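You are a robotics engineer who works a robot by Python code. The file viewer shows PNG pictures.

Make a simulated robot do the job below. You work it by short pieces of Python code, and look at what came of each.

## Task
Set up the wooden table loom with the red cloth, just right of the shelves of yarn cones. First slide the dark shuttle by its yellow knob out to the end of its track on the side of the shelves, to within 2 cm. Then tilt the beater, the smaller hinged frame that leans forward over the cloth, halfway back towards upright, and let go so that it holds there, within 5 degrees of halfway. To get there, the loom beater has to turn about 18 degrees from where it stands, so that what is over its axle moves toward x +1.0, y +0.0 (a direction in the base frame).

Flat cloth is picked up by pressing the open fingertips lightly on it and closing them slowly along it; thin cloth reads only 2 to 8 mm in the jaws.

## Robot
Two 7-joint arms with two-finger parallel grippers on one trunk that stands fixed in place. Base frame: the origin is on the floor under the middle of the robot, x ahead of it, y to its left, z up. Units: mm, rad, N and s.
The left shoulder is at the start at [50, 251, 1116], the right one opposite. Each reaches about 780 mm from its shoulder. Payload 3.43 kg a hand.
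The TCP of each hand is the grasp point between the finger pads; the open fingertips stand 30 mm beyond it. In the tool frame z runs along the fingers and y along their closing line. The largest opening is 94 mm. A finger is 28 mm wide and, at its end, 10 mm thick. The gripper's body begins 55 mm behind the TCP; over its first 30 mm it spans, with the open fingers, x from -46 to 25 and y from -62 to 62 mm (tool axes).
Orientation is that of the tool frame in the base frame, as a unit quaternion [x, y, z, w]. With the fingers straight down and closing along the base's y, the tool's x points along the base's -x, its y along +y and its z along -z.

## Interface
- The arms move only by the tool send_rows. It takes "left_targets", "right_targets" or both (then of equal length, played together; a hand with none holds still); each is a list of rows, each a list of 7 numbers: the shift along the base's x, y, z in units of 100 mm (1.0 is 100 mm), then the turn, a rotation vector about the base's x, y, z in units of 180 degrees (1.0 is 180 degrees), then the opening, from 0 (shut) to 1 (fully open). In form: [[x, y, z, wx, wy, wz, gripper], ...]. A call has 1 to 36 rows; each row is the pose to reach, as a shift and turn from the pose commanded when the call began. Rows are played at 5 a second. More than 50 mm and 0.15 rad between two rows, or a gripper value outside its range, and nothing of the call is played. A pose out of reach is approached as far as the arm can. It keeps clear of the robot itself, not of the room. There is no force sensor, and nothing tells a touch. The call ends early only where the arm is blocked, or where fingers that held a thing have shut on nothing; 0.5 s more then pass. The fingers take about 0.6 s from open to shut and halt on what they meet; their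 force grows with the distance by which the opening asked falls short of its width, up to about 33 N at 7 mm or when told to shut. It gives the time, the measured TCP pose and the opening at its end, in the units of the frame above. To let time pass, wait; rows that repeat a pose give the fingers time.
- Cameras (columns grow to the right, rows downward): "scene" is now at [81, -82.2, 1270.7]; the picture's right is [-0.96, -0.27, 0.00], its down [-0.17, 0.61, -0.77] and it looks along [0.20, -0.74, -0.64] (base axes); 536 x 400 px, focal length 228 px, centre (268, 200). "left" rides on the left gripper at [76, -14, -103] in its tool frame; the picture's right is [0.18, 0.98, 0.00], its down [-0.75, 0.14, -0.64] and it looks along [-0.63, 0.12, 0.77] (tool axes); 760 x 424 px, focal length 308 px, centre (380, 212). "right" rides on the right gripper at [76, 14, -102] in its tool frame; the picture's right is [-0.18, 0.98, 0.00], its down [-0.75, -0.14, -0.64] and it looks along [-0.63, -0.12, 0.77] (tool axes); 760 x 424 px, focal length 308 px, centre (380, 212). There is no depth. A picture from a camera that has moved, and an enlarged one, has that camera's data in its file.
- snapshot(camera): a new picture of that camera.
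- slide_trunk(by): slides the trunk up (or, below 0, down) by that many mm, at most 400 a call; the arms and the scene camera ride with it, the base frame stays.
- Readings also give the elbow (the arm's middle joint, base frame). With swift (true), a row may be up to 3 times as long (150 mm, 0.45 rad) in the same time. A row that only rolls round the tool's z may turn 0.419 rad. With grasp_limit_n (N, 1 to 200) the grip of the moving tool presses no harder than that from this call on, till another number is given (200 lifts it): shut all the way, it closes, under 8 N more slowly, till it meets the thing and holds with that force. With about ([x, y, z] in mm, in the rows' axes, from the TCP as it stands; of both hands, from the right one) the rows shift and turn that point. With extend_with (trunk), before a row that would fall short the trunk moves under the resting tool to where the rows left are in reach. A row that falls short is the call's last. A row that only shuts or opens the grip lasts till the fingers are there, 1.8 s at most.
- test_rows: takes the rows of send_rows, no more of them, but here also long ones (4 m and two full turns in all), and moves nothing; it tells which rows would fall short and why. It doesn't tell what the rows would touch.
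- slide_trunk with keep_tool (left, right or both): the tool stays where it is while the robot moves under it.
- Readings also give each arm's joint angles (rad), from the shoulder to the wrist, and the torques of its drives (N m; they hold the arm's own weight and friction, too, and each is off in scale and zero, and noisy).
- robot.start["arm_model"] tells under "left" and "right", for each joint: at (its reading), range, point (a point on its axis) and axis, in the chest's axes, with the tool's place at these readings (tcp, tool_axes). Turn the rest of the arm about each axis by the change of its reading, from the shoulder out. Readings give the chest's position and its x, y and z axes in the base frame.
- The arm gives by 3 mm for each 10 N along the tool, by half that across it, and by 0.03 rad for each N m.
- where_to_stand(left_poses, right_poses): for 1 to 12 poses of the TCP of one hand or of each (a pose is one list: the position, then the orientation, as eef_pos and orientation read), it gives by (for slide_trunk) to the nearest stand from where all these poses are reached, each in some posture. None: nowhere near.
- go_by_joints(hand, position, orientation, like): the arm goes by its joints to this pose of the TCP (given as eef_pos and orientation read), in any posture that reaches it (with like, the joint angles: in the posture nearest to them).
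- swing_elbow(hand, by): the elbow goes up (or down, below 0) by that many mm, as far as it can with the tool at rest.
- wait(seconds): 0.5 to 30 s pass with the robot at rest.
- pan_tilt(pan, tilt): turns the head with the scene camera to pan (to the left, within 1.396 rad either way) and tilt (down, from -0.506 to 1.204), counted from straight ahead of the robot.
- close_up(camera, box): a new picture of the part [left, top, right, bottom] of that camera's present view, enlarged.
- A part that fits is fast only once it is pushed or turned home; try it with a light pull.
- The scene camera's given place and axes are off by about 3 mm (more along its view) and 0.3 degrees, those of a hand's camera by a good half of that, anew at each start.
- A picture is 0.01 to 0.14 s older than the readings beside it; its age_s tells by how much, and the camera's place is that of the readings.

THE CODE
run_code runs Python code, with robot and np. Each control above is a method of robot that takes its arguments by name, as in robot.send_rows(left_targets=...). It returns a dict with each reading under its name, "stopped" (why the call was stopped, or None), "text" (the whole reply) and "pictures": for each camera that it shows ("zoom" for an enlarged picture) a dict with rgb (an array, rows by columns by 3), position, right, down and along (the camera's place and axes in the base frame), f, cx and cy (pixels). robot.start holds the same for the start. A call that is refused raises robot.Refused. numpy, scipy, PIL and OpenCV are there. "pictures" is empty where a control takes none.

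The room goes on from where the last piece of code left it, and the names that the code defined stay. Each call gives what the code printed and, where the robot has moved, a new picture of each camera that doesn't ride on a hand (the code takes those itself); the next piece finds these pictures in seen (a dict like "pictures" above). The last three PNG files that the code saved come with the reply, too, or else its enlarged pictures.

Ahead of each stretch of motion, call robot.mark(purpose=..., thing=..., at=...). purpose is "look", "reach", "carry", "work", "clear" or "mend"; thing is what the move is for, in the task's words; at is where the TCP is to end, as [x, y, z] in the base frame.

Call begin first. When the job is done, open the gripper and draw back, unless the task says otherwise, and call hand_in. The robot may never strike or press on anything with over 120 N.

Request:
begin()

```text
The code runs in /workdir/runs/start0.
clock: 0.0
left_eef_pos: [402.9, -27.9, 1132.4]
left_orientation: [-0.001, 1.0, 0.0, 0.0]
left_gripper_width: 94.1
left_joint angles: [1.92, 0.002, -1.312, 1.271, -1.295, 1.908, -1.778]
left_joint torques: [12.65, 1.62, 6.73, -0.7, -0.01, 0.07, 0.11]
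left_elbow: [329.3, 233.2, 1226.4]
right_eef_pos: [319.5, -344.8, 1145.9]
right_orientation: [0.0, 1.0, 0.0, -0.001]
right_gripper_width: 94.1
right_joint angles: [0.01, 2.229, 0.401, 1.957, -0.813, 1.635, -2.595]
right_joint torques: [5.62, 4.28, 4.14, -2.34, 0.05, -0.02, 0.03]
right_elbow: [67.8, -482.8, 1301.5]
trunk travel left (down, up): [-331.0, 100.0]
chest position: [-0.3, -0.3, 1115.7]
chest axes: [[1.0, 0.0, 0.0], [0.0, 1.0, 0.0], [0.0, 0.0, 1.0]]
head pan, tilt: [-1.302, 0.691]
at 0 s; pictures: scene
```

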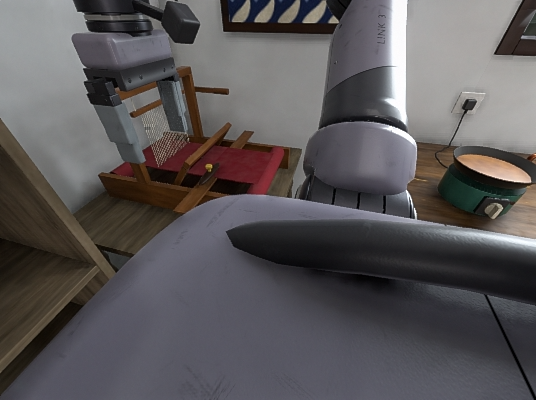

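```python
from PIL import Image
import json
print(robot.start.keys())
print(robot.start['text'])
print(robot.start['arm_model'])
def save(p,name):
    Image.fromarray(np.asarray(p['rgb']).astype(np.uint8)).save(name)
def info(p):
    return {k:(np.round(v,4).tolist() if not isinstance(v,str) else v) for k,v in p.items() if k!='rgb'}
z=robot.close_up(camera='scene',box=[90,50,310,220])
z0=z['pictures']['zoom']; save(z0,'z0.png'); print(info(z0), z0['rgb'].shape)
r0=robot.snapshot(camera='right')['pictures']['right']; save(r0,'r0.png'); print(info(r0))
l0=robot.snapshot(camera='left')['pictures']['left']; save(l0,'l0.png'); print(info(l0))
```

```text
dict_keys(['stopped', 'text', 'clock', 'left_eef_pos', 'left_orientation', 'left_gripper_width', 'left_joint angles', 'left_joint torques', 'left_elbow', 'right_eef_pos', 'right_orientation', 'right_gripper_width', 'right_joint angles', 'right_joint torques', 'right_elbow', 'trunk travel left (down, up)', 'chest position', 'chest axes', 'head pan, tilt', 'pictures', 'arm_model'])
clock: 0.0
left_eef_pos: [402.9, -27.9, 1132.4]
left_orientation: [-0.001, 1.0, 0.0, 0.0]
left_gripper_width: 94.1
left_joint angles: [1.92, 0.002, -1.312, 1.271, -1.295, 1.908, -1.778]
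left_joint torques: [12.65, 1.62, 6.73, -0.7, -0.01, 0.07, 0.11]
left_elbow: [329.3, 233.2, 1226.4]
right_eef_pos: [319.5, -344.8, 1145.9]
right_orientation: [0.0, 1.0, 0.0, -0.001]
right_gripper_width: 94.1
right_joint angles: [0.01, 2.229, 0.401, 1.957, -0.813, 1.635, -2.595]
right_joint torques: [5.62, 4.28, 4.14, -2.34, 0.05, -0.02, 0.03]
right_elbow: [67.8, -482.8, 1301.5]
trunk travel left (down, up): [-331.0, 100.0]
chest position: [-0.3, -0.3, 1115.7]
chest axes: [[1.0, 0.0, 0.0], [0.0, 1.0, 0.0], [0.0, 0.0, 1.0]]
head pan, tilt: [-1.302, 0.691]
{'left': {'at': [1.92021, 0.00227, -1.31301, 1.27112, -1.29556, 1.9073, -1.77779], 'range': [[-1.15192, 2.96706], [-0.40143, 2.56563], [-2.56563, 2.56563], [0.03491, 2.51327], [-2.86234, 2.86234], [-2.00713, 2.00713], [-3.00197, 3.00197]], 'point': [[50.0, 186.7, 0.0], [50.0, 251.1, 0.0], [133.9, 251.3, 30.6], [327.9, 232.5, 106.7], [364.4, 153.2, 142.3], [402.8, -27.6, 207.0], [402.8, -27.7, 152.0]], 'axis': [[0.0, -1.0, 0.0], [-0.3423, 0.0, 0.9396], [-0.9396, -0.0023, -0.3423], [0.3315, -0.255, -0.9083], [-0.196, 0.9232, -0.3307], [0.9782, 0.2075, -0.0004], [0.0003, 0.0006, 1.0]], 'slides': [False, False, False, False, False, False, False], 'tcp': [402.8, -27.7, 17.0], 'tool_axes': [[-1.0, -0.0021, 0.0003], [-0.0021, 1.0, -0.0006], [-0.0003, -0.0006, -1.0]]}, 'right': {'at': [0.00977, 2.22896, 0.4016, 1.95634, -0.81297, 1.6352, -2.59565], 'range': [[-1.15192, 2.96706], [-0.40143, 2.56563], [-2.56563, 2.56563], [0.03491, 2.51327], [-2.86234, 2.86234], [-2.00713, 2.00713], [-3.00197, 3.00197]], 'point': [[50.0, -186.7, 0.0], [50.0, -251.1, 0.0], [49.5, -321.8, 54.6], [66.6, -481.8, 188.4], [151.9, -446.8, 208.1], [318.8, -345.2, 220.8], [318.9, -345.2, 165.8]], 'axis': [[0.0, -1.0, 0.0], [-1.0, 0.0, -0.0097], [-0.0059, -0.7911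, 0.6116], [-0.3979, 0.563, 0.7244], [0.8523, 0.5191, 0.0648], [-0.5201, 0.8541, -0.0006], [0.0007, -0.0002, -1.0]], 'slides': [False, False, False, False, False, False, False], 'tcp': [319.0, -345.2, 30.8], 'tool_axes': [[-1.0, -0.0011, -0.0007], [-0.0011, 1.0, -0.0002], [0.0007, -0.0002, -1.0]]}}
{'position': [81.0, -82.2, 1270.7], 'right': [-0.964, -0.2659, 0.0], 'down': [-0.1695, 0.6145, -0.7705], 'along': [0.2049, -0.7428, -0.6374], 'f': 535.5, 'cx': 428.0, 'cy': 352.9, 'age_s': 0.031} (400, 536, 3)
{'position': [240.7, -330.5, 1249.6], 'right': [0.183, 0.9831, 0.0002], 'down': [0.753, -0.1404, 0.6429], 'along': [0.632, -0.1175, -0.766], 'f': 307.7, 'cx': 380.0, 'cy': 212.0, 'age_s': 0.037}
{'position': [327.1, -41.6, 1235.0], 'right': [-0.1853, 0.9827, -0.0008], 'down': [0.7539, 0.1427, 0.6414], 'along': [0.6304, 0.1182, -0.7672], 'f': 307.7, 'cx': 380.0, 'cy': 212.0, 'age_s': 0.047}
at 0 s; pictures: z0.png, r0.png, l0.png
```

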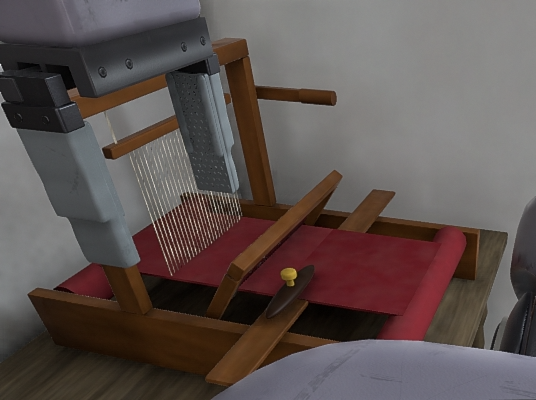

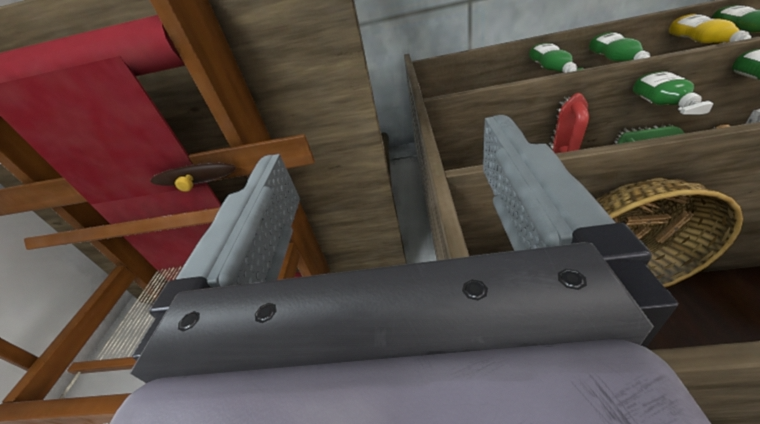

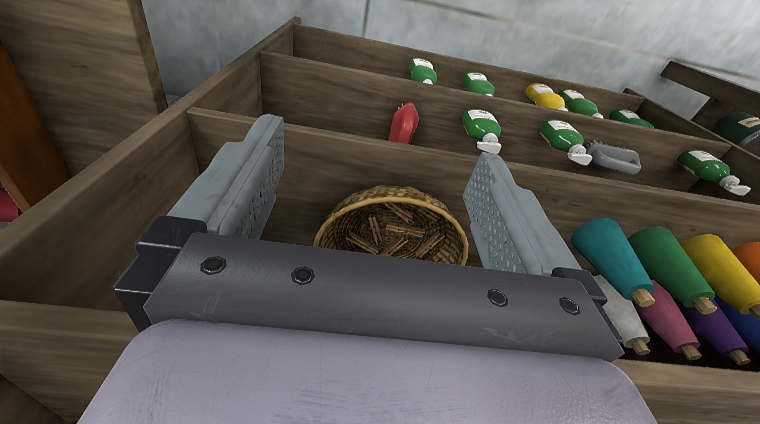

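```python
def cu(cam,box,name):
    p=robot.close_up(camera=cam,box=box)['pictures']['zoom']; save(p,name); print(name,info(p),p['rgb'].shape); return p
s1=cu('scene',[165,120,275,220],'s1.png')
r1=cu('right',[120,100,340,240],'r1.png')
r2=cu('right',[0,130,340,424],'r2.png')
```

```text
s1.png {'position': [81.0, -82.2, 1270.7], 'right': [-0.964, -0.2659, 0.0], 'down': [-0.1695, 0.6145, -0.7705], 'along': [0.2049, -0.7428, -0.6374], 'f': 910.4, 'cx': 460.0, 'cy': 320.0, 'age_s': 0.031} (400, 536, 3)
r1.png {'position': [240.7, -330.5, 1249.6], 'right': [0.183, 0.9831, 0.0002], 'down': [0.753, -0.1404, 0.6429], 'along': [0.632, -0.1175, -0.766], 'f': 931.8, 'cx': 834.3, 'cy': 339.2, 'age_s': 0.037} (424, 760, 3)
r2.png {'position': [240.7, -330.5, 1249.6], 'right': [0.183, 0.9831, 0.0002], 'down': [0.753, -0.1404, 0.6429], 'along': [0.632, -0.1175, -0.766], 'f': 443.7, 'cx': 548.0, 'cy': 118.3, 'age_s': 0.037} (424, 760, 3)
at 0 s; pictures: s1.png, r1.png, r2.png
```

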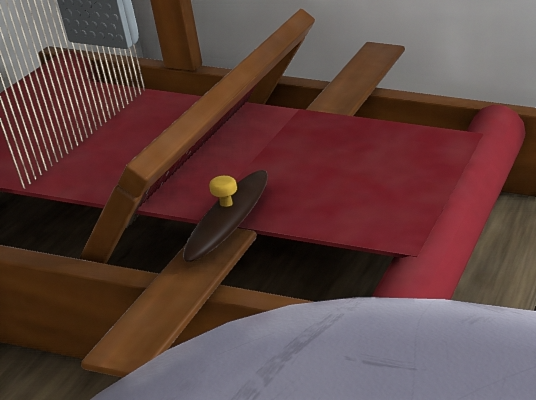

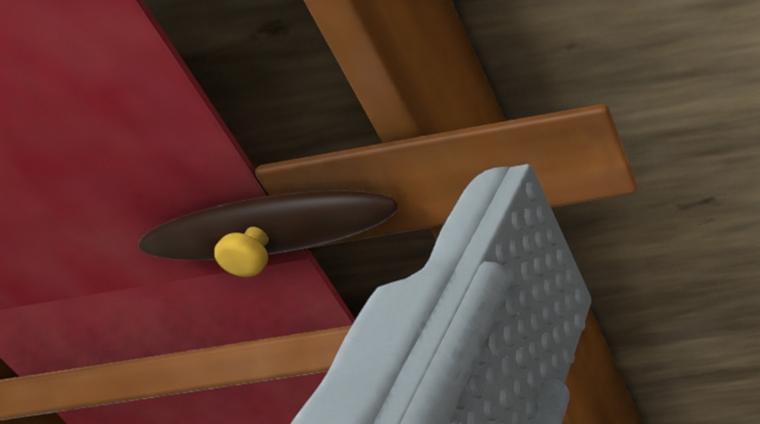

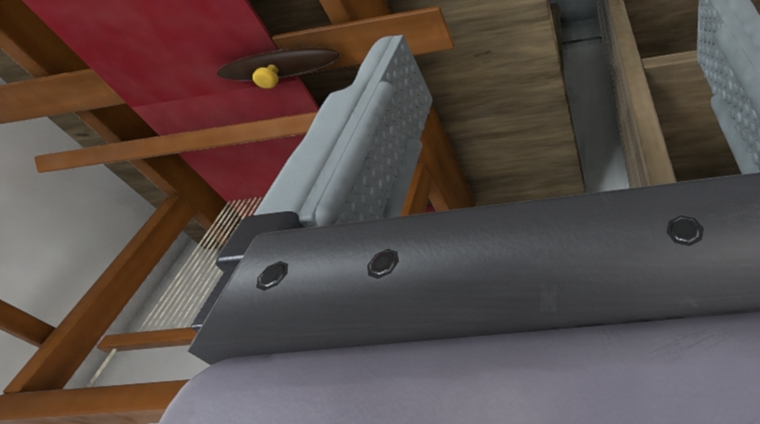

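```python
def ray(p,u,v):
    d=np.array(p['along'])+np.array(p['right'])*(u-p['cx'])/p['f']+np.array(p['down'])*(v-p['cy'])/p['f']
    return np.array(p['position'],float), d/np.linalg.norm(d)
def tri(*obs):
    A=np.zeros((3,3));b=np.zeros(3);R=[]
    for p,u,v in obs:
        o,d=ray(p,u,v);M=np.eye(3)-np.outer(d,d);A+=M;b+=M@o;R.append((o,M))
    X=np.linalg.solve(A,b)
    return X.round(1),[round(float(np.linalg.norm(M@(X-o))),1) for o,M in R]
def proj(p,X):
    d=np.array(X,float)-np.array(p['position'])
    z=d@np.array(p['along'])
    return np.array([p['cx']+p['f']*(d@np.array(p['right']))/z,p['cy']+p['f']*(d@np.array(p['down']))/z])
def onz(p,u,v,z):
    o,d=ray(p,u,v);return (o+d*(z-o[2])/d[2]).round(1)
print('knob',tri((s1,223,185),(r1,241,255)))
print('knob base',tri((s1,226,204),(r1,257,236)))
print('shuttle near tip',tri((s1,186,260),(r1,397,205)))
print('shuttle far tip',tri((s1,265,171),(r1,139,245)))
print('track end +x corner',tri((s1,82,363),(r1,636,190)))
print('track inner -x corner',tri((s1,256,232),(r1,256,168)))
print('beater far end top',tri((s1,303,11),(r2,38,171)), tri((s1,314,19),(r2,35,157)))
print('castle far top',tri((z0,246,42),(r2,10,392)))
print('heddle far end',tri((z0,229,97),(r2,100,343)))
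```

```text
knob (array([ 445.7, -663.7,  873.3]), [0.9, 0.9])
knob base (array([ 448.4, -667.5,  851.9]), [1.2, 1.2])
shuttle near tip (array([ 448. , -593.7,  844.4]), [0.9, 0.9])
shuttle far tip (array([ 445.1, -736.3,  845.9]), [1.0, 1.0])
track end +x corner (array([ 469.7, -476.7,  830.6]), [1.3, 1.3])
track inner -x corner (array([ 420.8, -661.1,  832.3]), [0.9, 0.9])
beater far end top (array([ 493. , -953.5,  909.3]), [0.5, 0.5]) (array([ 474.7, -939.1,  908. ]), [0.5, 0.5])
castle far top (array([ 452.2, -672. , 1159.5]), [2.1, 2.1])
heddle far end (array([ 651.1, -913.8, 1032. ]), [1.0, 1.0])
at 0 s; pictures: none, as the robot has not moved
```

```python
s2=cu('scene',[160,140,230,205],'s2.png')
s3=cu('scene',[200,110,270,165],'s3.png')
r3=cu('right',[0,170,160,290],'r3.png')
```

```text
s2.png {'position': [81.0, -82.2, 1270.7], 'right': [-0.964, -0.2659, 0.0], 'down': [-0.1695, 0.6145, -0.7705], 'along': [0.2049, -0.7428, -0.6374], 'f': 1400.6, 'cx': 717.2, 'cy': 369.2, 'age_s': 0.031} (400, 536, 3)
s3.png {'position': [81.0, -82.2, 1270.7], 'right': [-0.964, -0.2659, 0.0], 'down': [-0.1695, 0.6145, -0.7705], 'along': [0.2049, -0.7428, -0.6374], 'f': 1655.3, 'cx': 508.0, 'cy': 654.5, 'age_s': 0.031} (400, 536, 3)
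r3.png {'position': [240.7, -330.5, 1249.6], 'right': [0.183, 0.9831, 0.0002], 'down': [0.753, -0.1404, 0.6429], 'along': [0.632, -0.1175, -0.766], 'f': 1087.1, 'cx': 1342.7, 'cy': 148.4, 'age_s': 0.037} (424, 760, 3)
at 0 s; pictures: s2.png, s3.png, r3.png
```

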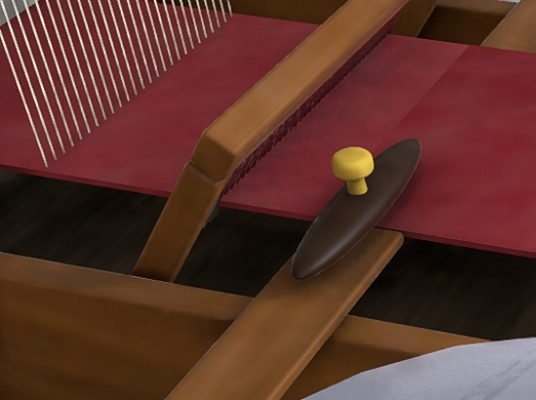

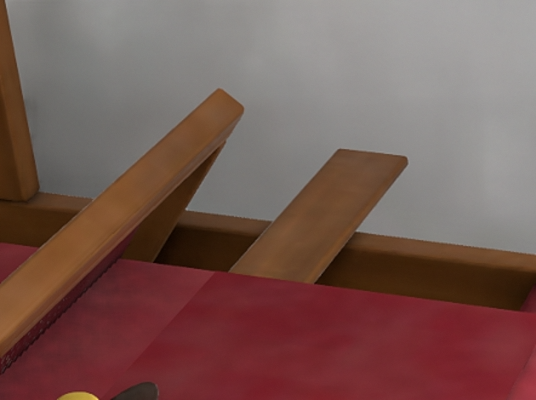

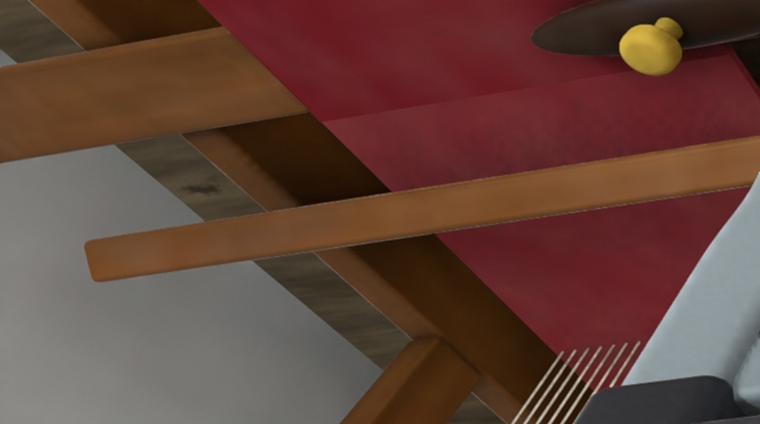

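```python
def ony(p,u,v,y):
    o,d=ray(p,u,v);return (o+d*(y-o[1])/d[1]).round(1)
def onx(p,u,v,x):
    o,d=ray(p,u,v);return (o+d*(x-o[0])/d[0]).round(1)
A=tri((s3,220,88),(r3,94,282));B=tri((s3,245,107),(r3,83,242));print(A,B)
print('near top corners',onz(s2,203,131,A[0][2]),onz(s2,236,157,B[0][2]))
yn=-630
for uv in [(203,131),(236,157),(190,160),(220,182),(133,272),(172,282),(222,190)]:
    print(uv,ony(s2,*uv,yn))
print('bar edges in r3', onz(r3,759,135,B[0][2]),onz(r3,750,186,A[0][2]))
print('cloth far edge at fell',tri((s3,215,272),(r3,324,122)))
print('castle far post base',tri((s3,35,195),(r3,480,375)),tri((s3,20,202),(r3,440,337)))
print('far track end',onz(s3,340,150,832),onz(s3,407,157,832))
print('track',onz(r1,256,168,832),onz(r1,607,104,832),onz(r1,636,190,832))
print('rail near top',onz(s2,0,252,822),onz(s2,250,297,822),onz(s2,0,282,822),onz(s2,225,322,822))
print('rail near top r',onz(r1,305,0,822),onz(r1,384,140,822),onz(r1,345,0,822),onz(r1,420,133,822))
print('castle near post',onz(z0,125,312,822),onz(z0,150,310,822))
print('castle far post',onz(z0,255,203,822),onz(z0,275,203,822))
print('castle top',ony(z0,246,42,-960),ony(z0,75,90,-610))
```

```text
(array([ 491.7, -947.2,  914.3]), [0.1, 0.1]) (array([ 474.2, -940.9,  907.4]), [0.3, 0.3])
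near top corners [ 494.6 -609.9  914.3] [ 473.  -601.7  907.4]
(203, 131) [ 510.4 -630.   900.7]
(236, 157) [ 494.3 -630.   887.6]
(190, 160) [ 523.3 -630.   881.1]
(220, 182) [ 508.2 -630.   870. ]
(133, 272) [ 583.5 -630.   796.5]
(172, 282) [ 558.6 -630.   794.1]
(222, 190) [ 508.3 -630.   864.9]
bar edges in r3 [ 472.6 -615.   907.4] [ 492.3 -627.3  914.3]
cloth far edge at fell (array([ 477.8, -884.5,  831. ]), [0.4, 0.4])
castle far post base (array([ 619.3, -905.1,  856.8]), [18.0, 18.0]) (array([ 635.4, -947. ,  827.8]), [1.5, 1.5])
far track end [  467.2 -1066.4   832. ] [  421.2 -1067.3   832. ]
track [ 420.2 -662.   832. ] [ 419.4 -475.3  832. ] [ 467.8 -476.7  832. ]
rail near top [ 639.2 -597.6  822. ] [ 482.8 -597.   822. ] [ 620.8 -573.1  822. ] [ 484.2 -573.9  822. ]
rail near top r [ 349.3 -597.6  822. ] [ 421.8 -596.7  822. ] [ 352.6 -579.6  822. ] [ 421.5 -577.   822. ]
castle near post [ 673. -578.  822.] [ 641.4 -591.9  822. ]
castle far post [ 680.9 -964.1  822. ] [ 642.5 -974.7  822. ]
castle top [ 629.8 -960.  1105.4] [ 641.8 -610.  1113.4]
at 0 s; pictures: none, as the robot has not moved
```

```python
yn=-604
for uv in [(203,131),(236,157),(190,160),(220,182),(133,272),(172,282),(188,166),(215,184)]:
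    print(uv,ony(s2,*uv,yn))
print('shelf',tri((r0,408,56),(l0,296,18)),tri((r0,447,172),(l0,190,110)))
print('rail end',ony(z0,28,293,-574),ony(z0,55,344,-574))
from scipy.spatial.transform import Rotation as Rot
Rdown=Rot.from_quat([0,1,0,0])
def Ry(deg): return Rot.from_rotvec([0,np.radians(deg),0])
def Rz(deg): return Rot.from_rotvec([0,0,np.radians(deg)])
def Rx(deg): return Rot.from_rotvec([np.radians(deg),0,0])
Rk=Ry(-18)*Rdown
print(Rk.as_matrix().round(2))
cur_p=np.array(robot.start['right_eef_pos']);cur_R=Rot.from_quat(robot.start['right_orientation'])
def row(p,R,g,p0=None,R0=None):
    p0=cur_p if p0 is None else p0; R0=cur_R if R0 is None else R0
    return [*((np.array(p)-p0)/100).tolist(),*((R*R0.inv()).as_rotvec()/np.pi).tolist(),float(g)]
for s in (90,-90):
    Rb=Ry(-36)*Rz(s)*Rdown; Rb2=Ry(-18)*Rz(s)*Rdown
    print(s,Rb.as_matrix().round(2))
    t=robot.test_rows(right_targets=[row([420,-664,950],Rk,.5),row([441,-664,886],Rk,.5),row([441,-540,886],Rk,.5),row([420,-540,960],Rk,.5),row([445,-700,965],Rb,.6),row([485,-700,908],Rb,.6),row([530,-700,930],Rb2,.6)])
    print(t['text'])
```

```text
(203, 131) [ 490.  -604.   918.3]
(236, 157) [ 474.7 -604.   905.8]
(190, 160) [ 502.3 -604.   899.6]
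(220, 182) [ 488. -604.  889.]
(133, 272) [ 559.6 -604.   819. ]
(172, 282) [ 535.9 -604.   816.8]
(188, 166) [ 504.5 -604.   895.8]
(215, 184) [ 491.3 -604.   887.2]
shelf (array([ 533.8, -283.4,   53.7]), [0.8, 0.8]) (array([ 538.3, -271.7,  812.6]), [2.0, 2.0])
rail end [ 838.4 -574.   828.4] [ 842.5 -574.   729.7]
[[-0.95  0.    0.31]
 [ 0.    1.    0.  ]
 [-0.31  0.   -0.95]]
90 [[-0.   -0.81  0.59]
 [-1.    0.    0.  ]
 [-0.   -0.59 -0.81]]
right hand would fall short: row 1, 2, 3, 4, 5, 6, 7 (row 1: joint 7 at its end (1 is at the shoulder); short by 164.0 mm and 0.14 rad; no clear posture reaches the last pose from here; it does with the tool turned by [-0.349, -0.367, -0.122] rad about the base axes; with extend_with the robot looks for a place from which the rows are in reach)
-90 [[-0.    0.81  0.59]
 [ 1.    0.    0.  ]
 [-0.    0.59 -0.81]]
right hand would fall short: row 1, 2, 3, 4, 7 (row 1: joint 7 at its end (1 is at the shoulder); short by 164.0 mm and 0.14 rad; no clear posture reaches the last pose from here; it does with the tool turned by [-0.349, -0.367, -0.105] rad about the base axes; with extend_with the robot looks for a place from which the rows are in reach)
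at 0 s; pictures: scene
```

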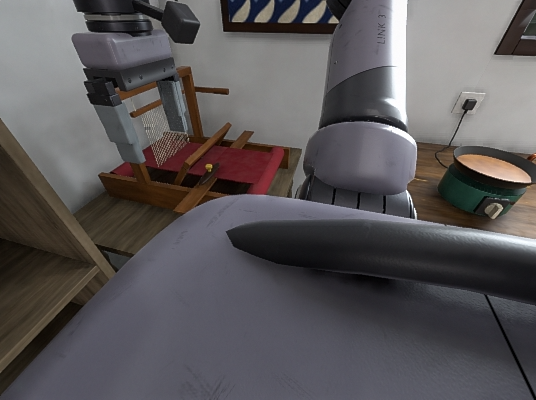

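```python
AM=robot.start['arm_model']['right']
chest=np.array(robot.start['chest position'])
def fk(q):
    R=np.eye(3);t=np.zeros(3);pts=[]
    for i in range(7):
        p=np.array(AM['point'][i]);a=np.array(AM['axis'][i]);a=a/np.linalg.norm(a)
        pts.append(R@p+t+chest)
        Ri=Rot.from_rotvec(a*(q[i]-AM['at'][i])).as_matrix()
        t=R@(p-Ri@p)+t;R=R@Ri
    return R@np.array(AM['tcp'])+t+chest, Rot.from_matrix(R@np.array(AM['tool_axes']).T), np.array(pts)
from scipy.optimize import least_squares
rng=np.array(AM['range'])
def ik(p,R,q0,w=3):
    def f(q):
        pp,RR,_=fk(q);return np.r_[pp-np.array(p),300*(RR*R.inv()).as_rotvec(),w*(q-q0)]
    s=least_squares(f,np.clip(q0,rng[:,0]+.051,rng[:,1]-.051),bounds=(rng[:,0]+.05,rng[:,1]-.05))
    return s.x,np.linalg.norm(s.fun[:6])
q0=np.array(AM['at'])
for tilt in (10,20,35):
    for yaw in (0,-20,-45,-90,-180):
        R=Ry(-tilt)*Rz(yaw)*Rdown
        z=R.apply([0,0,1])
        P=np.array([446,-664,870])-z*18
        q=q0.copy()
        for s in np.linspace(0.1,1,10):
            q,e=ik(cur_p+(P-cur_p)*s,Ry(-tilt*s)*Rz(yaw*s)*Rdown,q)
        t=robot.test_rows(right_targets=[row(cur_p+(P-z*70-cur_p)*.5,Ry(-tilt*.5)*Rz(yaw*.5)*Rdown,.5),row(P-z*70,R,.5),row(P,R,.5),row(P+[0,130,0],R,.5)])
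        print(tilt,yaw,q.round(2),round(e,1),fk(q)[2][3].round(0),t['text'][:230])
```

```text
10 0 [-0.85  1.79  0.51  1.41 -1.57  1.02 -2.95] 90.8 [ 117. -540. 1151.] right hand would fall short: row 2, 3, 4 (row 2: joint 7 at its end (1 is at the shoulder); short by 167.0 mm and 0.087 rad; another posture of the arm reaches the last pose; with extend_with the robot looks for a place from which
10 -20 [-1.1   1.8   0.8   1.17 -1.38  1.13 -2.95] 40.9 [ 130. -538. 1141.] right hand would fall short: row 2, 3, 4 (row 2: joint 7 at its end (1 is at the shoulder); short by 70.0 mm and 0.07 rad; another posture of the arm reaches the last pose; with extend_with the robot looks for a place from which t
10 -45 [-1.08  2.02  0.41  0.86 -0.81  1.06 -2.91] 0.1 [ 179. -516. 1164.] every row is in reach
10 -90 [-1.06  2.04  0.34  0.86 -0.76  1.05 -2.14] 0.1 [ 182. -514. 1168.] every row is in reach
10 -180 [-1.02  2.12  0.13  0.86 -0.54  1.   -0.65] 0.1 [ 194. -504. 1181.] every row is in reach
20 0 [-0.51  1.77  0.09  1.48 -1.57  0.79 -2.95] 80.7 [  97. -543. 1160.] right hand would fall short: row 2, 3, 4 (row 2: joint 7 at its end (1 is at the shoulder); short by 162.0 mm and 0.157 rad; another posture of the arm reaches the last pose; with extend_with the robot looks for a place from which
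20 -20 [-1.1   1.68  0.86  1.27 -1.45  0.99 -2.95] 35.9 [  99. -545. 1126.] right hand would fall short: row 2, 3 (row 2: joint 7 at its end (1 is at the shoulder); short by 60.0 mm and 0.087 rad; another posture of the arm reaches the last pose; with extend_with the robot looks for a place from which the
20 -45 [-0.89  1.88  0.33  1.04 -0.9   0.89 -2.89] 0.1 [ 136. -533. 1162.] every row is in reach
20 -90 [-0.87  1.89  0.29  1.04 -0.86  0.87 -2.12] 0.1 [ 138. -532. 1166.] every row is in reach
20 -180 [-0.82  1.97  0.1   1.04 -0.66  0.82 -0.63] 0.1 [ 150. -524. 1182.] every row is in reach
35 0 [-0.13  1.79 -0.43  1.55 -1.57  0.39 -2.95] 66.8 [  75. -543. 1171.] right hand would fall short: row 2, 3, 4 (row 2: joint 7 at its end (1 is at the shoulder); short by 167.0 mm and 0.262 rad; another posture of the arm reaches the last pose; with extend_with the robot looks for a place from which
35 -20 [ 2.33  1.64 -2.52  1.41 -1.54  0.77 -2.95] 35.8 [  55. -549. 1098.] right hand would fall short: row 2, 3, 4 (row 2: joint 7 at its end (1 is at the shoulder); short by 78.0 mm and 0.14 rad; another posture of the arm reaches the last pose; with extend_with the robot looks for a place from which t
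35 -45 [ 0.4   1.56 -0.65  1.22 -1.21  0.77 -2.86] 0.0 [  71. -549. 1107.] every row is in reach
35 -90 [ 0.34  1.56 -0.59  1.22 -1.21  0.77 -2.07] 0.0 [  70. -549. 1107.] every row is in reach
35 -180 [ 0.13  1.55 -0.37  1.22 -1.22  0.78 -0.5 ] 0.1 [  70. -549. 1105.] every row is in reach
at 0 s; pictures: scene
```

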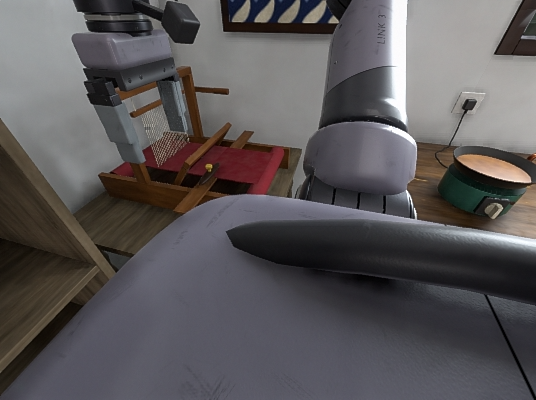

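```python
for uv in [(527,165),(503,167),(480,175),(455,205),(425,268),(378,290),(326,375),(292,423),(422,423)]:
    print(uv,onx(r1,*uv,319.5-14)-cur_p, onx(r1,*uv,319.5-10)-cur_p)
print('inner face',[ (ony(r1,*uv,-344.8-47)-cur_p).round(1) for uv in [(527,165),(591,298),(422,423),(560,400)]])
print('inner face r0',[ (ony(r0,*uv,-344.8+47)-cur_p).round(1) for uv in [(486,119),(484,170),(545,245),(515,248)]])
for uv in [(486,119),(510,116),(527,142),(548,146),(612,222)]:
    print(uv,onx(r0,*uv,319.5-14)-cur_p)
for uv in [(352,148),(332,162),(374,162),(352,179),(356,192)]:
    print('knob',uv,ony(s2,*uv,-665))
f1=cu('scene',[70,50,200,170],'f1.png')
```

```text
(527, 165) [-14.  -48.2 -29.6] [-10.  -52.  -37.8]
(503, 167) [-14.  -52.5 -30.3] [-10.  -56.6 -38.6]
(480, 175) [-14.  -56.1 -28.9] [-10.  -60.4 -37.1]
(455, 205) [-14.  -57.5 -20.2] [-10.  -61.9 -27.9]
(425, 268) [-14.  -56.3  -3.2] [-10.  -60.7  -9.8]
(378, 290) [-14.  -62.    0.6] [-10.  -66.7  -5.8]
(326, 375) [-14.  -61.8  18.1] [-10.  -66.5  12.8]
(292, 423) [-14.  -62.4  26.3] [-10.  -67.1  21.6]
(422, 423) [-14.  -44.9  29.5] [-10.  -48.5  24.9]
inner face [array([-15.2, -47. , -27.1]), array([ 13. , -47. , -28.6]), array([-11.7, -47. ,  26.9]), array([ 13.6, -47. ,  -3. ])]
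inner face r0 [array([-20.8,  47. , -15.4]), array([  3.8,  47. , -15.6]), array([-11.6,  47. ,  45.9]), array([ 9.2, 47. , 27.8])]
(486, 119) [-14.   50.8 -29.4]
(510, 116) [-14.   61.  -28.3]
(527, 142) [-14.   59.7  -4.1]
(548, 146) [-14.   65.4   1. ]
(612, 222) [-14.   64.8  42.9]
knob (352, 148) [ 446.4 -665.   880.6]
knob (332, 162) [ 460.4 -665.   869.6]
knob (374, 162) [ 434.5 -665.   873.8]
knob (352, 179) [ 450.  -665.   860.5]
knob (356, 192) [ 449.1 -665.   852.2]
f1.png {'position': [81.0, -82.2, 1270.7], 'right': [-0.964, -0.2659, 0.0], 'down': [-0.1695, 0.6145, -0.7705], 'along': [0.2049, -0.7428, -0.6374], 'f': 758.7, 'cx': 711.3, 'cy': 500.0, 'age_s': 0.031} (400, 536, 3)
at 0 s; pictures: f1.png
```

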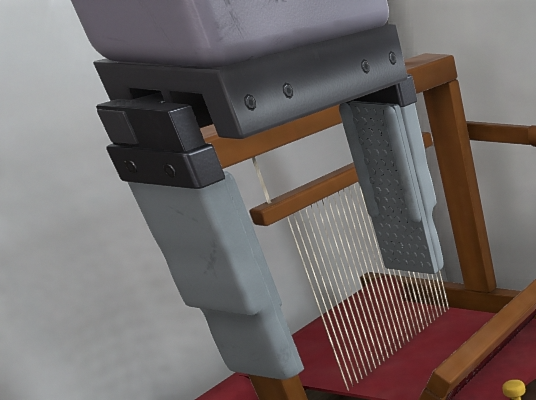

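```python
from scipy.spatial.transform import Slerp
cur_g=1.0
def ease(n):
    t=np.arange(1,n+1)/n
    return (1-np.cos(np.pi*t))/2
def seg(p0,R0,g0,p1,R1,g1,n):
    sl=Slerp([0,1],Rot.concatenate([R0,R1]))
    return [(np.array(p0)+(np.array(p1)-np.array(p0))*s,sl(min(s,1.0)),g0+(g1-g0)*s) for s in ease(n)]
def play(poses,test=False,**kw):
    global cur_p,cur_R,cur_g,last
    rows=[row(p,R,g) for p,R,g in poses]
    if test:
        print(robot.test_rows(right_targets=rows)['text']);return
    last=robot.send_rows(right_targets=rows,**kw)
    cur_p,cur_R,cur_g=np.array(poses[-1][0],float),poses[-1][1],poses[-1][2]
    print('stopped',last['stopped'],'t',last['clock'],'cmd',cur_p.round(1),'meas',last['right_eef_pos'],'w',last['right_gripper_width'])
    print(' rot err',np.round((Rot.from_quat(last['right_orientation'])*cur_R.inv()).as_rotvec(),4),'q',last['right_joint angles'],'tau',last['right_joint torques'],'chest',last['chest position'])
    return last
def snap(cam,name):
    p=robot.snapshot(camera=cam)['pictures'][cam];save(p,name);return p
Rk=Ry(-28)*Rz(-90)*Rdown
zk=Rk.apply([0,0,1])
knob=np.array([446.5,-665,869.5])
pre=knob-zk*(21+55)
P=seg(cur_p,cur_R,1.0,pre,Rk,40/94,19)
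t=robot.test_rows(right_targets=[row(*x) for x in P]);print(t['text'])
if 'every row' in t['text']:
    robot.mark(purpose='reach',thing='yellow knob of the dark shuttle',at=(knob-zk*21).round(1).tolist())
    play(P)
    r4=snap('right','r4.png')
    s4=cu('scene',[165,110,275,220],'s4.png')
```

```text
every row is in reach
stopped None t 4.2 cmd [ 410.8 -665.   936.6] meas [409.9, -666.0, 936.7] w 40.1
 rot err [-0.0027  0.0001 -0.0007] q [0.443, 1.656, -0.592, 1.272, -1.267, 0.998, -1.983] tau [6.55, 8.45, 5.87, -0.16, 0.11, -0.46, 0.08] chest [-0.2, -0.3, 1117.8]
s4.png {'position': [81.1, -82.3, 1271.7], 'right': [-0.964, -0.2659, 0.0], 'down': [-0.1695, 0.6145, -0.7705], 'along': [0.2048, -0.7428, -0.6374], 'f': 827.6, 'cx': 442.5, 'cy': 327.3, 'age_s': 0.034} (400, 536, 3)
at 4 s; pictures: scene, r4.png, s4.png
```

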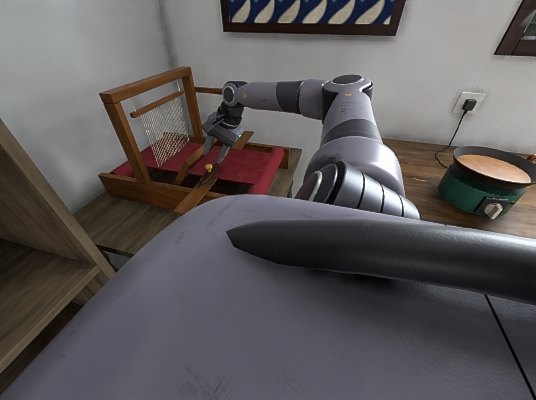

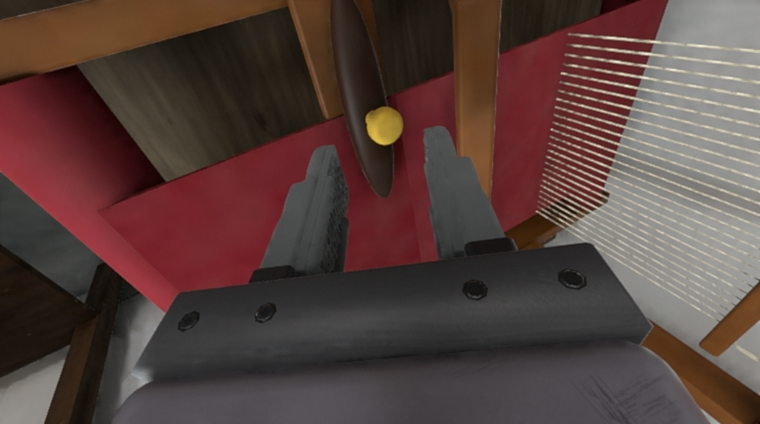

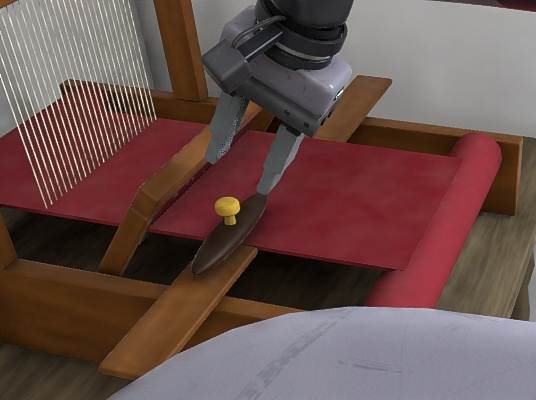

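```python
r5=cu('right',[290,70,530,210],'r5.png')
import cv2
def yellow(p):
    h=cv2.cvtColor(np.asarray(p['rgb']).astype(np.uint8),cv2.COLOR_RGB2HSV)
    m=((h[...,0]>19)&(h[...,0]<32)&(h[...,1]>150)&(h[...,2]>90)).astype(np.uint8)
    n,l,st,c=cv2.connectedComponentsWithStats(m);i=1+np.argmax(st[1:,4]);return c[i].round(1),st[i]
print(yellow(r5),yellow(r4),yellow(r1),yellow(s2))
print(proj(r4,knob),proj(r5,knob))
print(tri((r4,385,126),(r1,241,255),(s2,352.5,163)))
print(tri((r4,385,126),(r1,241,255)))
print('far tip',tri((r4,385,197),(r1,139,245),(s2,417,139)))
print('bar',onz(r4,453,0,905),onz(r4,456,125,905),onz(r4,501,0,917),onz(r4,493,190,917))
```

```text
r5.png {'position': [373.0, -589.4, 1033.4], 'right': [0.8688, -0.1829, 0.4601], 'down': [-0.4254, -0.7512, 0.5047], 'along': [0.2533, -0.6343, -0.7304], 'f': 931.8, 'cx': 289.1, 'cy': 430.1, 'age_s': 0.04} (424, 760, 3)
(array([301.8, 167.6]), array([ 245,  112,  113,  115, 9872], dtype=int32)) (array([383.7, 125.2]), array([ 366,  107,   36,   39, 1063], dtype=int32)) (array([241.5, 251.8]), array([ 214,  227,   53,   49, 1897], dtype=int32)) (array([353.2, 167. ]), array([ 333,  148,   41,   47, 1213], dtype=int32))
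[383.75558366 117.52359487] [300.47293746 143.99953104]
(array([ 449. , -670.7,  867. ]), [1.9, 0.8, 2.1])
(array([ 450.4, -674.1,  862. ]), [0.7, 0.7])
far tip (array([ 446.5, -740. ,  844. ]), [1.4, 1.1, 1.6])
bar [ 472.7 -610.6  905. ] [ 472.4 -668.4  905. ] [ 488.2 -613.9  917. ] [ 490.4 -715.6  917. ]
at 4 s; pictures: r5.png
```

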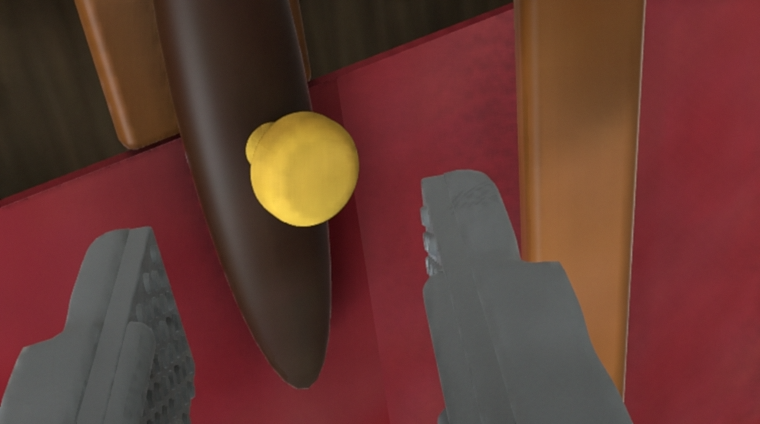

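```python
o,d=ray(r5,304.5,169);k=o+d*190/(d@np.array(r5['along']));print(k)
knob=np.array([447.5,-669.5,868.5])
G=knob-zk*21
robot.mark(purpose='reach',thing='yellow knob of the dark shuttle',at=G.round(1).tolist())
play(seg(cur_p,cur_R,36/94,G,Rk,36/94,7))
r6=snap('right','r6.png')
s6=cu('scene',[175,135,245,200],'s6.png')
```

```text
[ 446.50682842 -670.50119879  869.19103235]
stopped None t 6.1 cmd [ 437.6 -669.5  887. ] meas [437.8, -670.5, 886.8] w 36.1
 rot err [-0.0027  0.0001 -0.0007] q [0.501, 1.438, -0.541, 1.122, -1.463, 1.038, -2.009] tau [6.76, 8.72, 5.15, 0.96, 0.32, -0.62, 0.08] chest [-0.2, -0.3, 1117.8]
s6.png {'position': [81.0, -82.2, 1271.7], 'right': [-0.964, -0.2659, 0.0], 'down': [-0.1695, 0.6144, -0.7705], 'along': [0.2049, -0.7428, -0.6374], 'f': 1400.6, 'cx': 624.9, 'cy': 400.0, 'age_s': 0.029} (400, 536, 3)
at 6 s; pictures: scene, r6.png, s6.png
```

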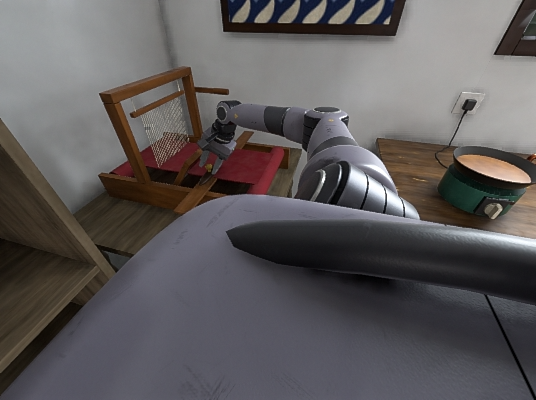

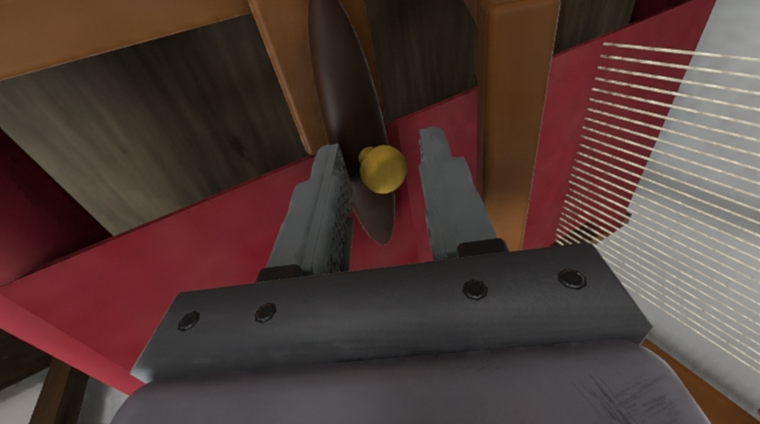

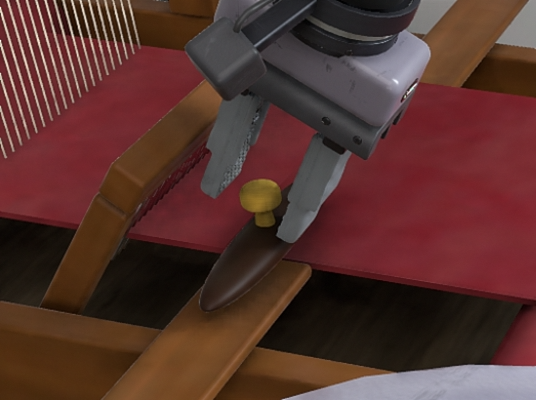

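```python
print(tri((r5,304.5,169),(r6,383.5,169.5)),proj(r6,knob))
robot.mark(purpose='reach',thing='yellow knob of the dark shuttle',at=G.round(1).tolist())
play([(G,Rk,0.0)],grasp_limit_n=25)
r7=snap('right','r7.png')
s7=cu('scene',[160,135,245,220],'s7.png')
```

```text
(array([ 447.9, -672. ,  866.3]), [0.1, 0.1]) [383.74924234 167.31214944]
stopped None t 7.0 cmd [ 437.6 -669.5  887. ] meas [437.9, -670.5, 886.9] w 20.2
 rot err [-0.0027  0.0001 -0.0007] q [0.501, 1.438, -0.541, 1.124, -1.463, 1.037, -2.009] tau [7.09, 8.37, 5.27, 0.75, 0.19, -0.46, 0.04] chest [-0.2, -0.3, 1117.8]
s7.png {'position': [81.1, -82.2, 1271.7], 'right': [-0.964, -0.2659, 0.0], 'down': [-0.1695, 0.6144, -0.7705], 'along': [0.2048, -0.7428, -0.6374], 'f': 1071.1, 'cx': 576.2, 'cy': 305.9, 'age_s': 0.046} (400, 536, 3)
at 7 s; pictures: scene, r7.png, s7.png
```

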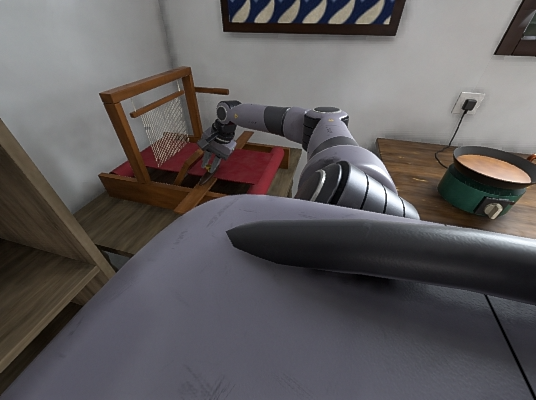

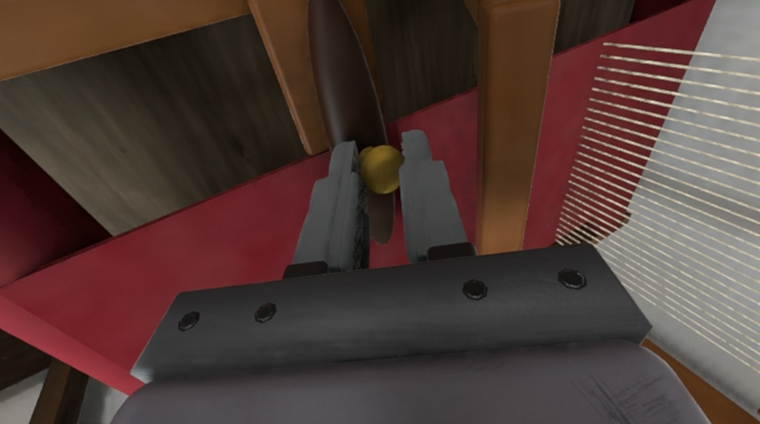

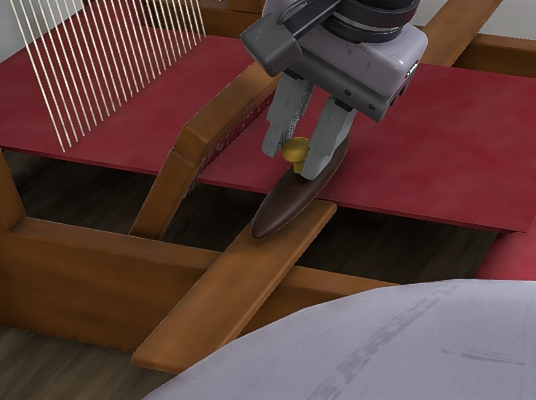

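```python
robot.mark(purpose='work',thing='dark shuttle, slid by its yellow knob to the end of its track',at=(G+[0,115,0]).round(1).tolist())
play(seg(cur_p,cur_R,0,G+[0,103,0],Rk,0,12))
r8=snap('right','r8.png')
s8=cu('scene',[160,135,245,220],'s8.png')
```

```text
stopped None t 9.6 cmd [ 437.6 -566.5  887. ] meas [437.3, -568.8, 887.9] w 20.3
 rot err [-0.0076  0.0001 -0.0048] q [0.38, 1.597, -0.606, 1.592, -1.569, 0.855, -1.553] tau [7.15, 6.07, 6.35, 2.14, 0.95, -0.41, 0.04] chest [-0.2, -0.8, 1117.8]
s8.png {'position': [81.0, -82.8, 1271.6], 'right': [-0.964, -0.2659, -0.0002], 'down': [-0.1694, 0.6149, -0.7702], 'along': [0.2049, -0.7425, -0.6378], 'f': 1071.1, 'cx': 576.2, 'cy': 305.9, 'age_s': 0.049} (400, 536, 3)
at 10 s; pictures: scene, r8.png, s8.png
```

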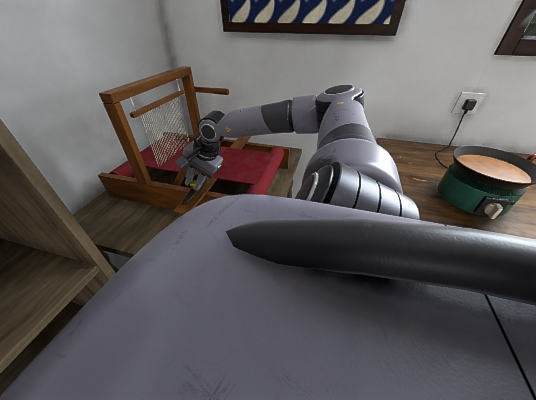

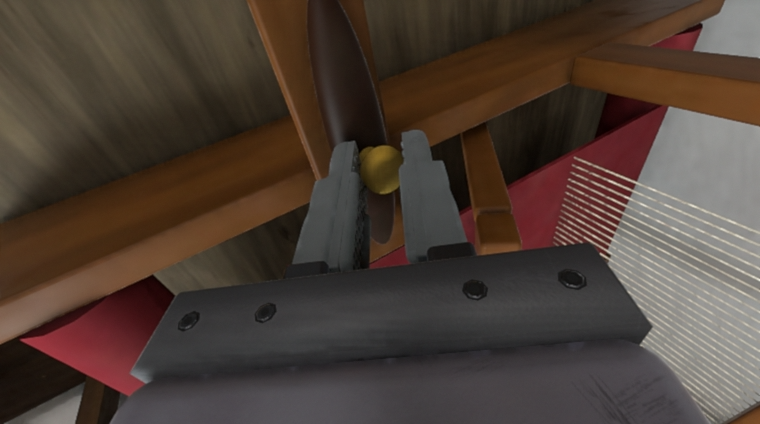

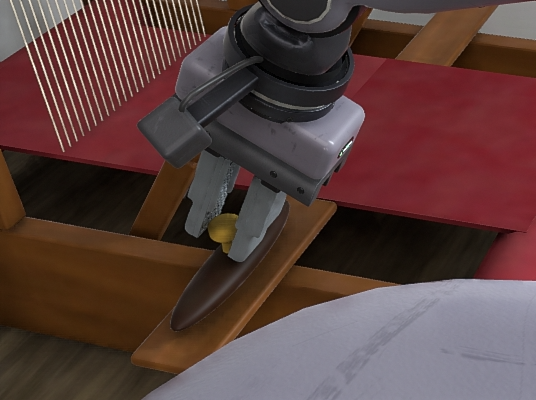

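```python
print('tip',onz(s8,174,330,844),'before',onz(s7,255,238,844),'end',onz(s8,131,358,832),onz(s7,131,358,832))
play(seg(cur_p,cur_R,0,G+[0,120,0],Rk,0,4))
r9=snap('right','r9.png')
s9=cu('scene',[160,135,245,220],'s9.png')
print(yellow(r7),yellow(r8),yellow(r9))
```

```text
tip [ 448.6 -493.3  844. ] before [ 447.8 -592.3  844. ] end [ 469.9 -474.8  832. ] [ 470.2 -474.7  832. ]
stopped None t 10.8 cmd [ 437.6 -549.5  887. ] meas [436.4, -561.5, 889.2] w 20.2
 rot err [-0.0306 -0.003  -0.0178] q [0.377, 1.606, -0.606, 1.642, -1.635, 0.853, -1.47] tau [6.71, 2.1, 5.94, 7.39, 4.2, -0.45, -0.02] chest [0.1, -1.1, 1116.9]
s9.png {'position': [81.3, -84.2, 1271.5], 'right': [-0.964, -0.2659, -0.0003], 'down': [-0.1697, 0.616, -0.7692], 'along': [0.2047, -0.7415, -0.639], 'f': 1071.1, 'cx': 576.2, 'cy': 305.9, 'age_s': 0.016} (400, 536, 3)
(array([378.2, 155.7]), array([367, 146,  24,  23, 378], dtype=int32)) (array([378.5, 155.8]), array([367, 146,  25,  24, 395], dtype=int32)) (array([387.5, 193.9]), array([373, 184,  27,  20, 338], dtype=int32))
at 11 s; pictures: scene, r9.png, s9.png
```

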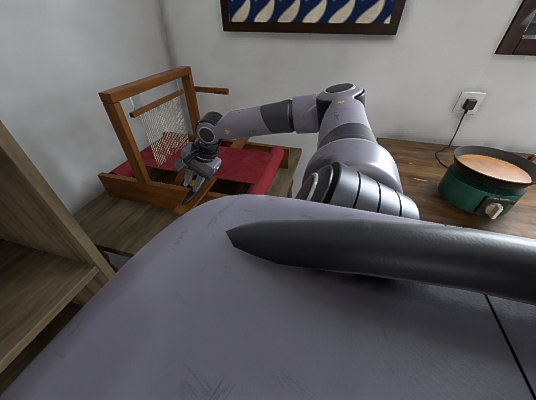

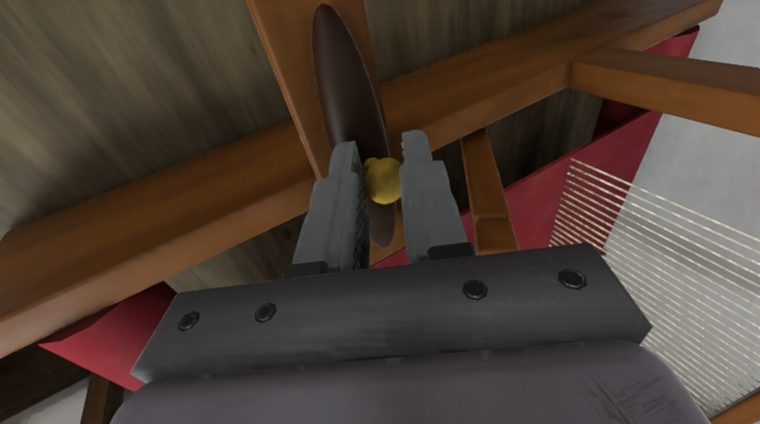

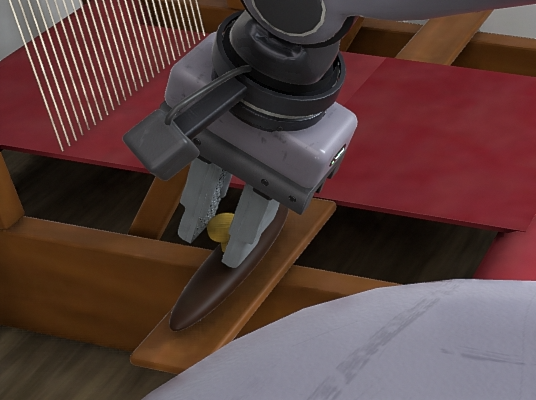

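```python
print('tip',onz(s9,174,330,844))
print('near top corners',tri((r8,520,247),(r6,558,2),(s2,203,131)),tri((r8,480,254),(r6,487,8),(s2,236,157)))
print('hand only',tri((r8,520,247),(r6,558,2)),tri((r8,480,254),(r6,487,8)))
top=np.array([482.5,-660,910.5]);ang0=36
Rb=Ry(-ang0)*Rz(-90)*Rdown;zb=Rb.apply([0,0,1]);yb=Rb.apply([0,1,0])
S=G+[0,109,0]
preb=top-zb*(30+15)
ctrl=np.array([S,S-zk*95,preb-zb*50+[0,25,0],preb])
def bez(c,s): return (1-s)**3*c[0]+3*s*(1-s)**2*c[1]+3*s*s*(1-s)*c[2]+s**3*c[3]
sl=Slerp([0,1],Rot.concatenate([Rk,Rb]))
gw=42
P=[(bez(ctrl,s),sl(min(s,1)),gw/94) for s in ease(13)]
def fingerpts(p,R,w):
    pts=[]
    for sg in(-1,1):
        for x in np.linspace(-14,14,5):
            for z in np.linspace(-50,30,17):
                for t in (0,5,10 if z>0 else 15): pts.append([x,sg*(w/2+t),z])
    return R.apply(pts)+p
for s in np.linspace(0,1,21):
    pts=fingerpts(bez(ctrl,s),sl(s),gw)
    d=pts-top
    a=np.maximum(0,-(d@zb));b=np.maximum(0,abs(d@yb)-11);c=np.maximum(0,pts[:,1]+603)
    kk=pts-(knob+[0,100,0]);dk=np.hypot(np.maximum(0,np.hypot(kk[:,0],kk[:,1])-11),np.maximum(0,abs(kk[:,2])-6))
    print(round(s,2),bez(ctrl,s).round(0),np.sqrt(a*a+b*b+c*c).min().round(1),dk.min().round(1),pts[:,2].min().round(1))
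play([(S,Rk,0),(S,Rk,gw/94)]+P,test=True)
```

```text
tip [ 448.  -493.2  844. ]
near top corners (array([ 494. , -612.8,  914.1]), [2.4, 1.4, 2.4]) (array([ 474.9, -609.8,  906. ]), [4.0, 1.4, 4.2])
hand only (array([ 491.1, -612.4,  916. ]), [1.1, 1.1]) (array([ 471.4, -609.5,  909.9]), [1.3, 1.3])
0.0 [ 438. -560.  887.] 28.8 8.6 846.0
0.05 [ 432. -561.  899.] 29.2 9.2 858.0
0.1 [ 427. -563.  910.] 27.4 13.9 869.0
0.15 [ 423. -565.  920.] 26.2 20.0 879.0
0.2 [ 420. -568.  929.] 28.0 27.4 888.0
0.25 [ 418. -573.  937.] 31.5 34.6 896.0
0.3 [ 416. -577.  945.] 35.6 40.7 903.0
0.35 [ 416. -583.  951.] 39.5 46.0 909.1
0.4 [ 416. -588.  956.] 43.2 50.3 914.3
0.45 [ 417. -594.  960.] 46.2 53.9 918.5
0.5 [ 419. -601.  964.] 48.1 56.8 921.7
0.55 [ 421. -607.  966.] 49.0 59.3 924.1
0.6 [ 424. -614.  967.] 49.0 61.4 925.5
0.65 [ 427. -621.  968.] 47.9 63.3 925.9
0.7 [ 431. -627.  968.] 45.9 64.9 925.5
0.75 [ 435. -634.  966.] 42.8 66.4 924.2
0.8 [ 439. -640.  964.] 39.1 67.7 922.0
0.85 [ 443. -646.  961.] 34.7 68.9 918.9
0.9 [ 447. -651.  957.] 29.6 70.0 914.9
0.95 [ 452. -656.  953.] 24.0 71.1 910.1
1.0 [ 456. -660.  947.] 18.0 72.0 904.4
every row is in reach
at 11 s; pictures: scene
```

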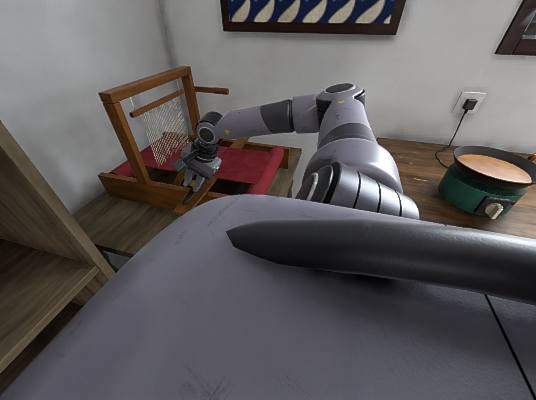

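```python
robot.mark(purpose='clear',thing='yellow knob of the dark shuttle',at=S.round(1).tolist())
play([(S,Rk,0),(S,Rk,36/94)])
if last['stopped'] is None and last['right_gripper_width']>30:
    robot.mark(purpose='reach',thing='top bar of the beater',at=(top-zb*10).round(1).tolist())
    P=[(bez(ctrl,s),sl(min(s,1)),(36 if s<.2 else 44)/94) for s in ease(13)]
    play(P)
r10=snap('right','r10.png')
s10=cu('scene',[160,135,245,220],'s10.png')
```

```text
stopped None t 11.7 cmd [ 437.6 -560.5  887. ] meas [436.2, -560.4, 887.0] w 36.5
 rot err [-0.0014 -0.004  -0.0003] q [0.375, 1.606, -0.611, 1.62, -1.571, 0.841, -1.531] tau [7.31, 7.3, 6.17, 0.0, 0.12, -0.48, -0.01] chest [-0.1, 0.4, 1116.5]
stopped None t 14.5 cmd [ 456.  -660.   946.9] meas [454.2, -660.6, 947.0] w 44.5
 rot err [0.004  0.0058 0.0013] q [0.513, 1.515, -0.492, 1.211, -1.391, 0.99, -1.972] tau [7.32, 7.95, 5.93, 0.32, 0.33, -0.76, 0.0] chest [-0.0, 0.4, 1116.5]
s10.png {'position': [81.1, -82.4, 1271.6], 'right': [-0.964, -0.2659, 0.0], 'down': [-0.1695, 0.6146, -0.7704], 'along': [0.2048, -0.7427, -0.6375], 'f': 1071.1, 'cx': 576.2, 'cy': 305.9, 'age_s': 0.019} (400, 536, 3)
at 15 s; pictures: scene, r10.png, s10.png
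```

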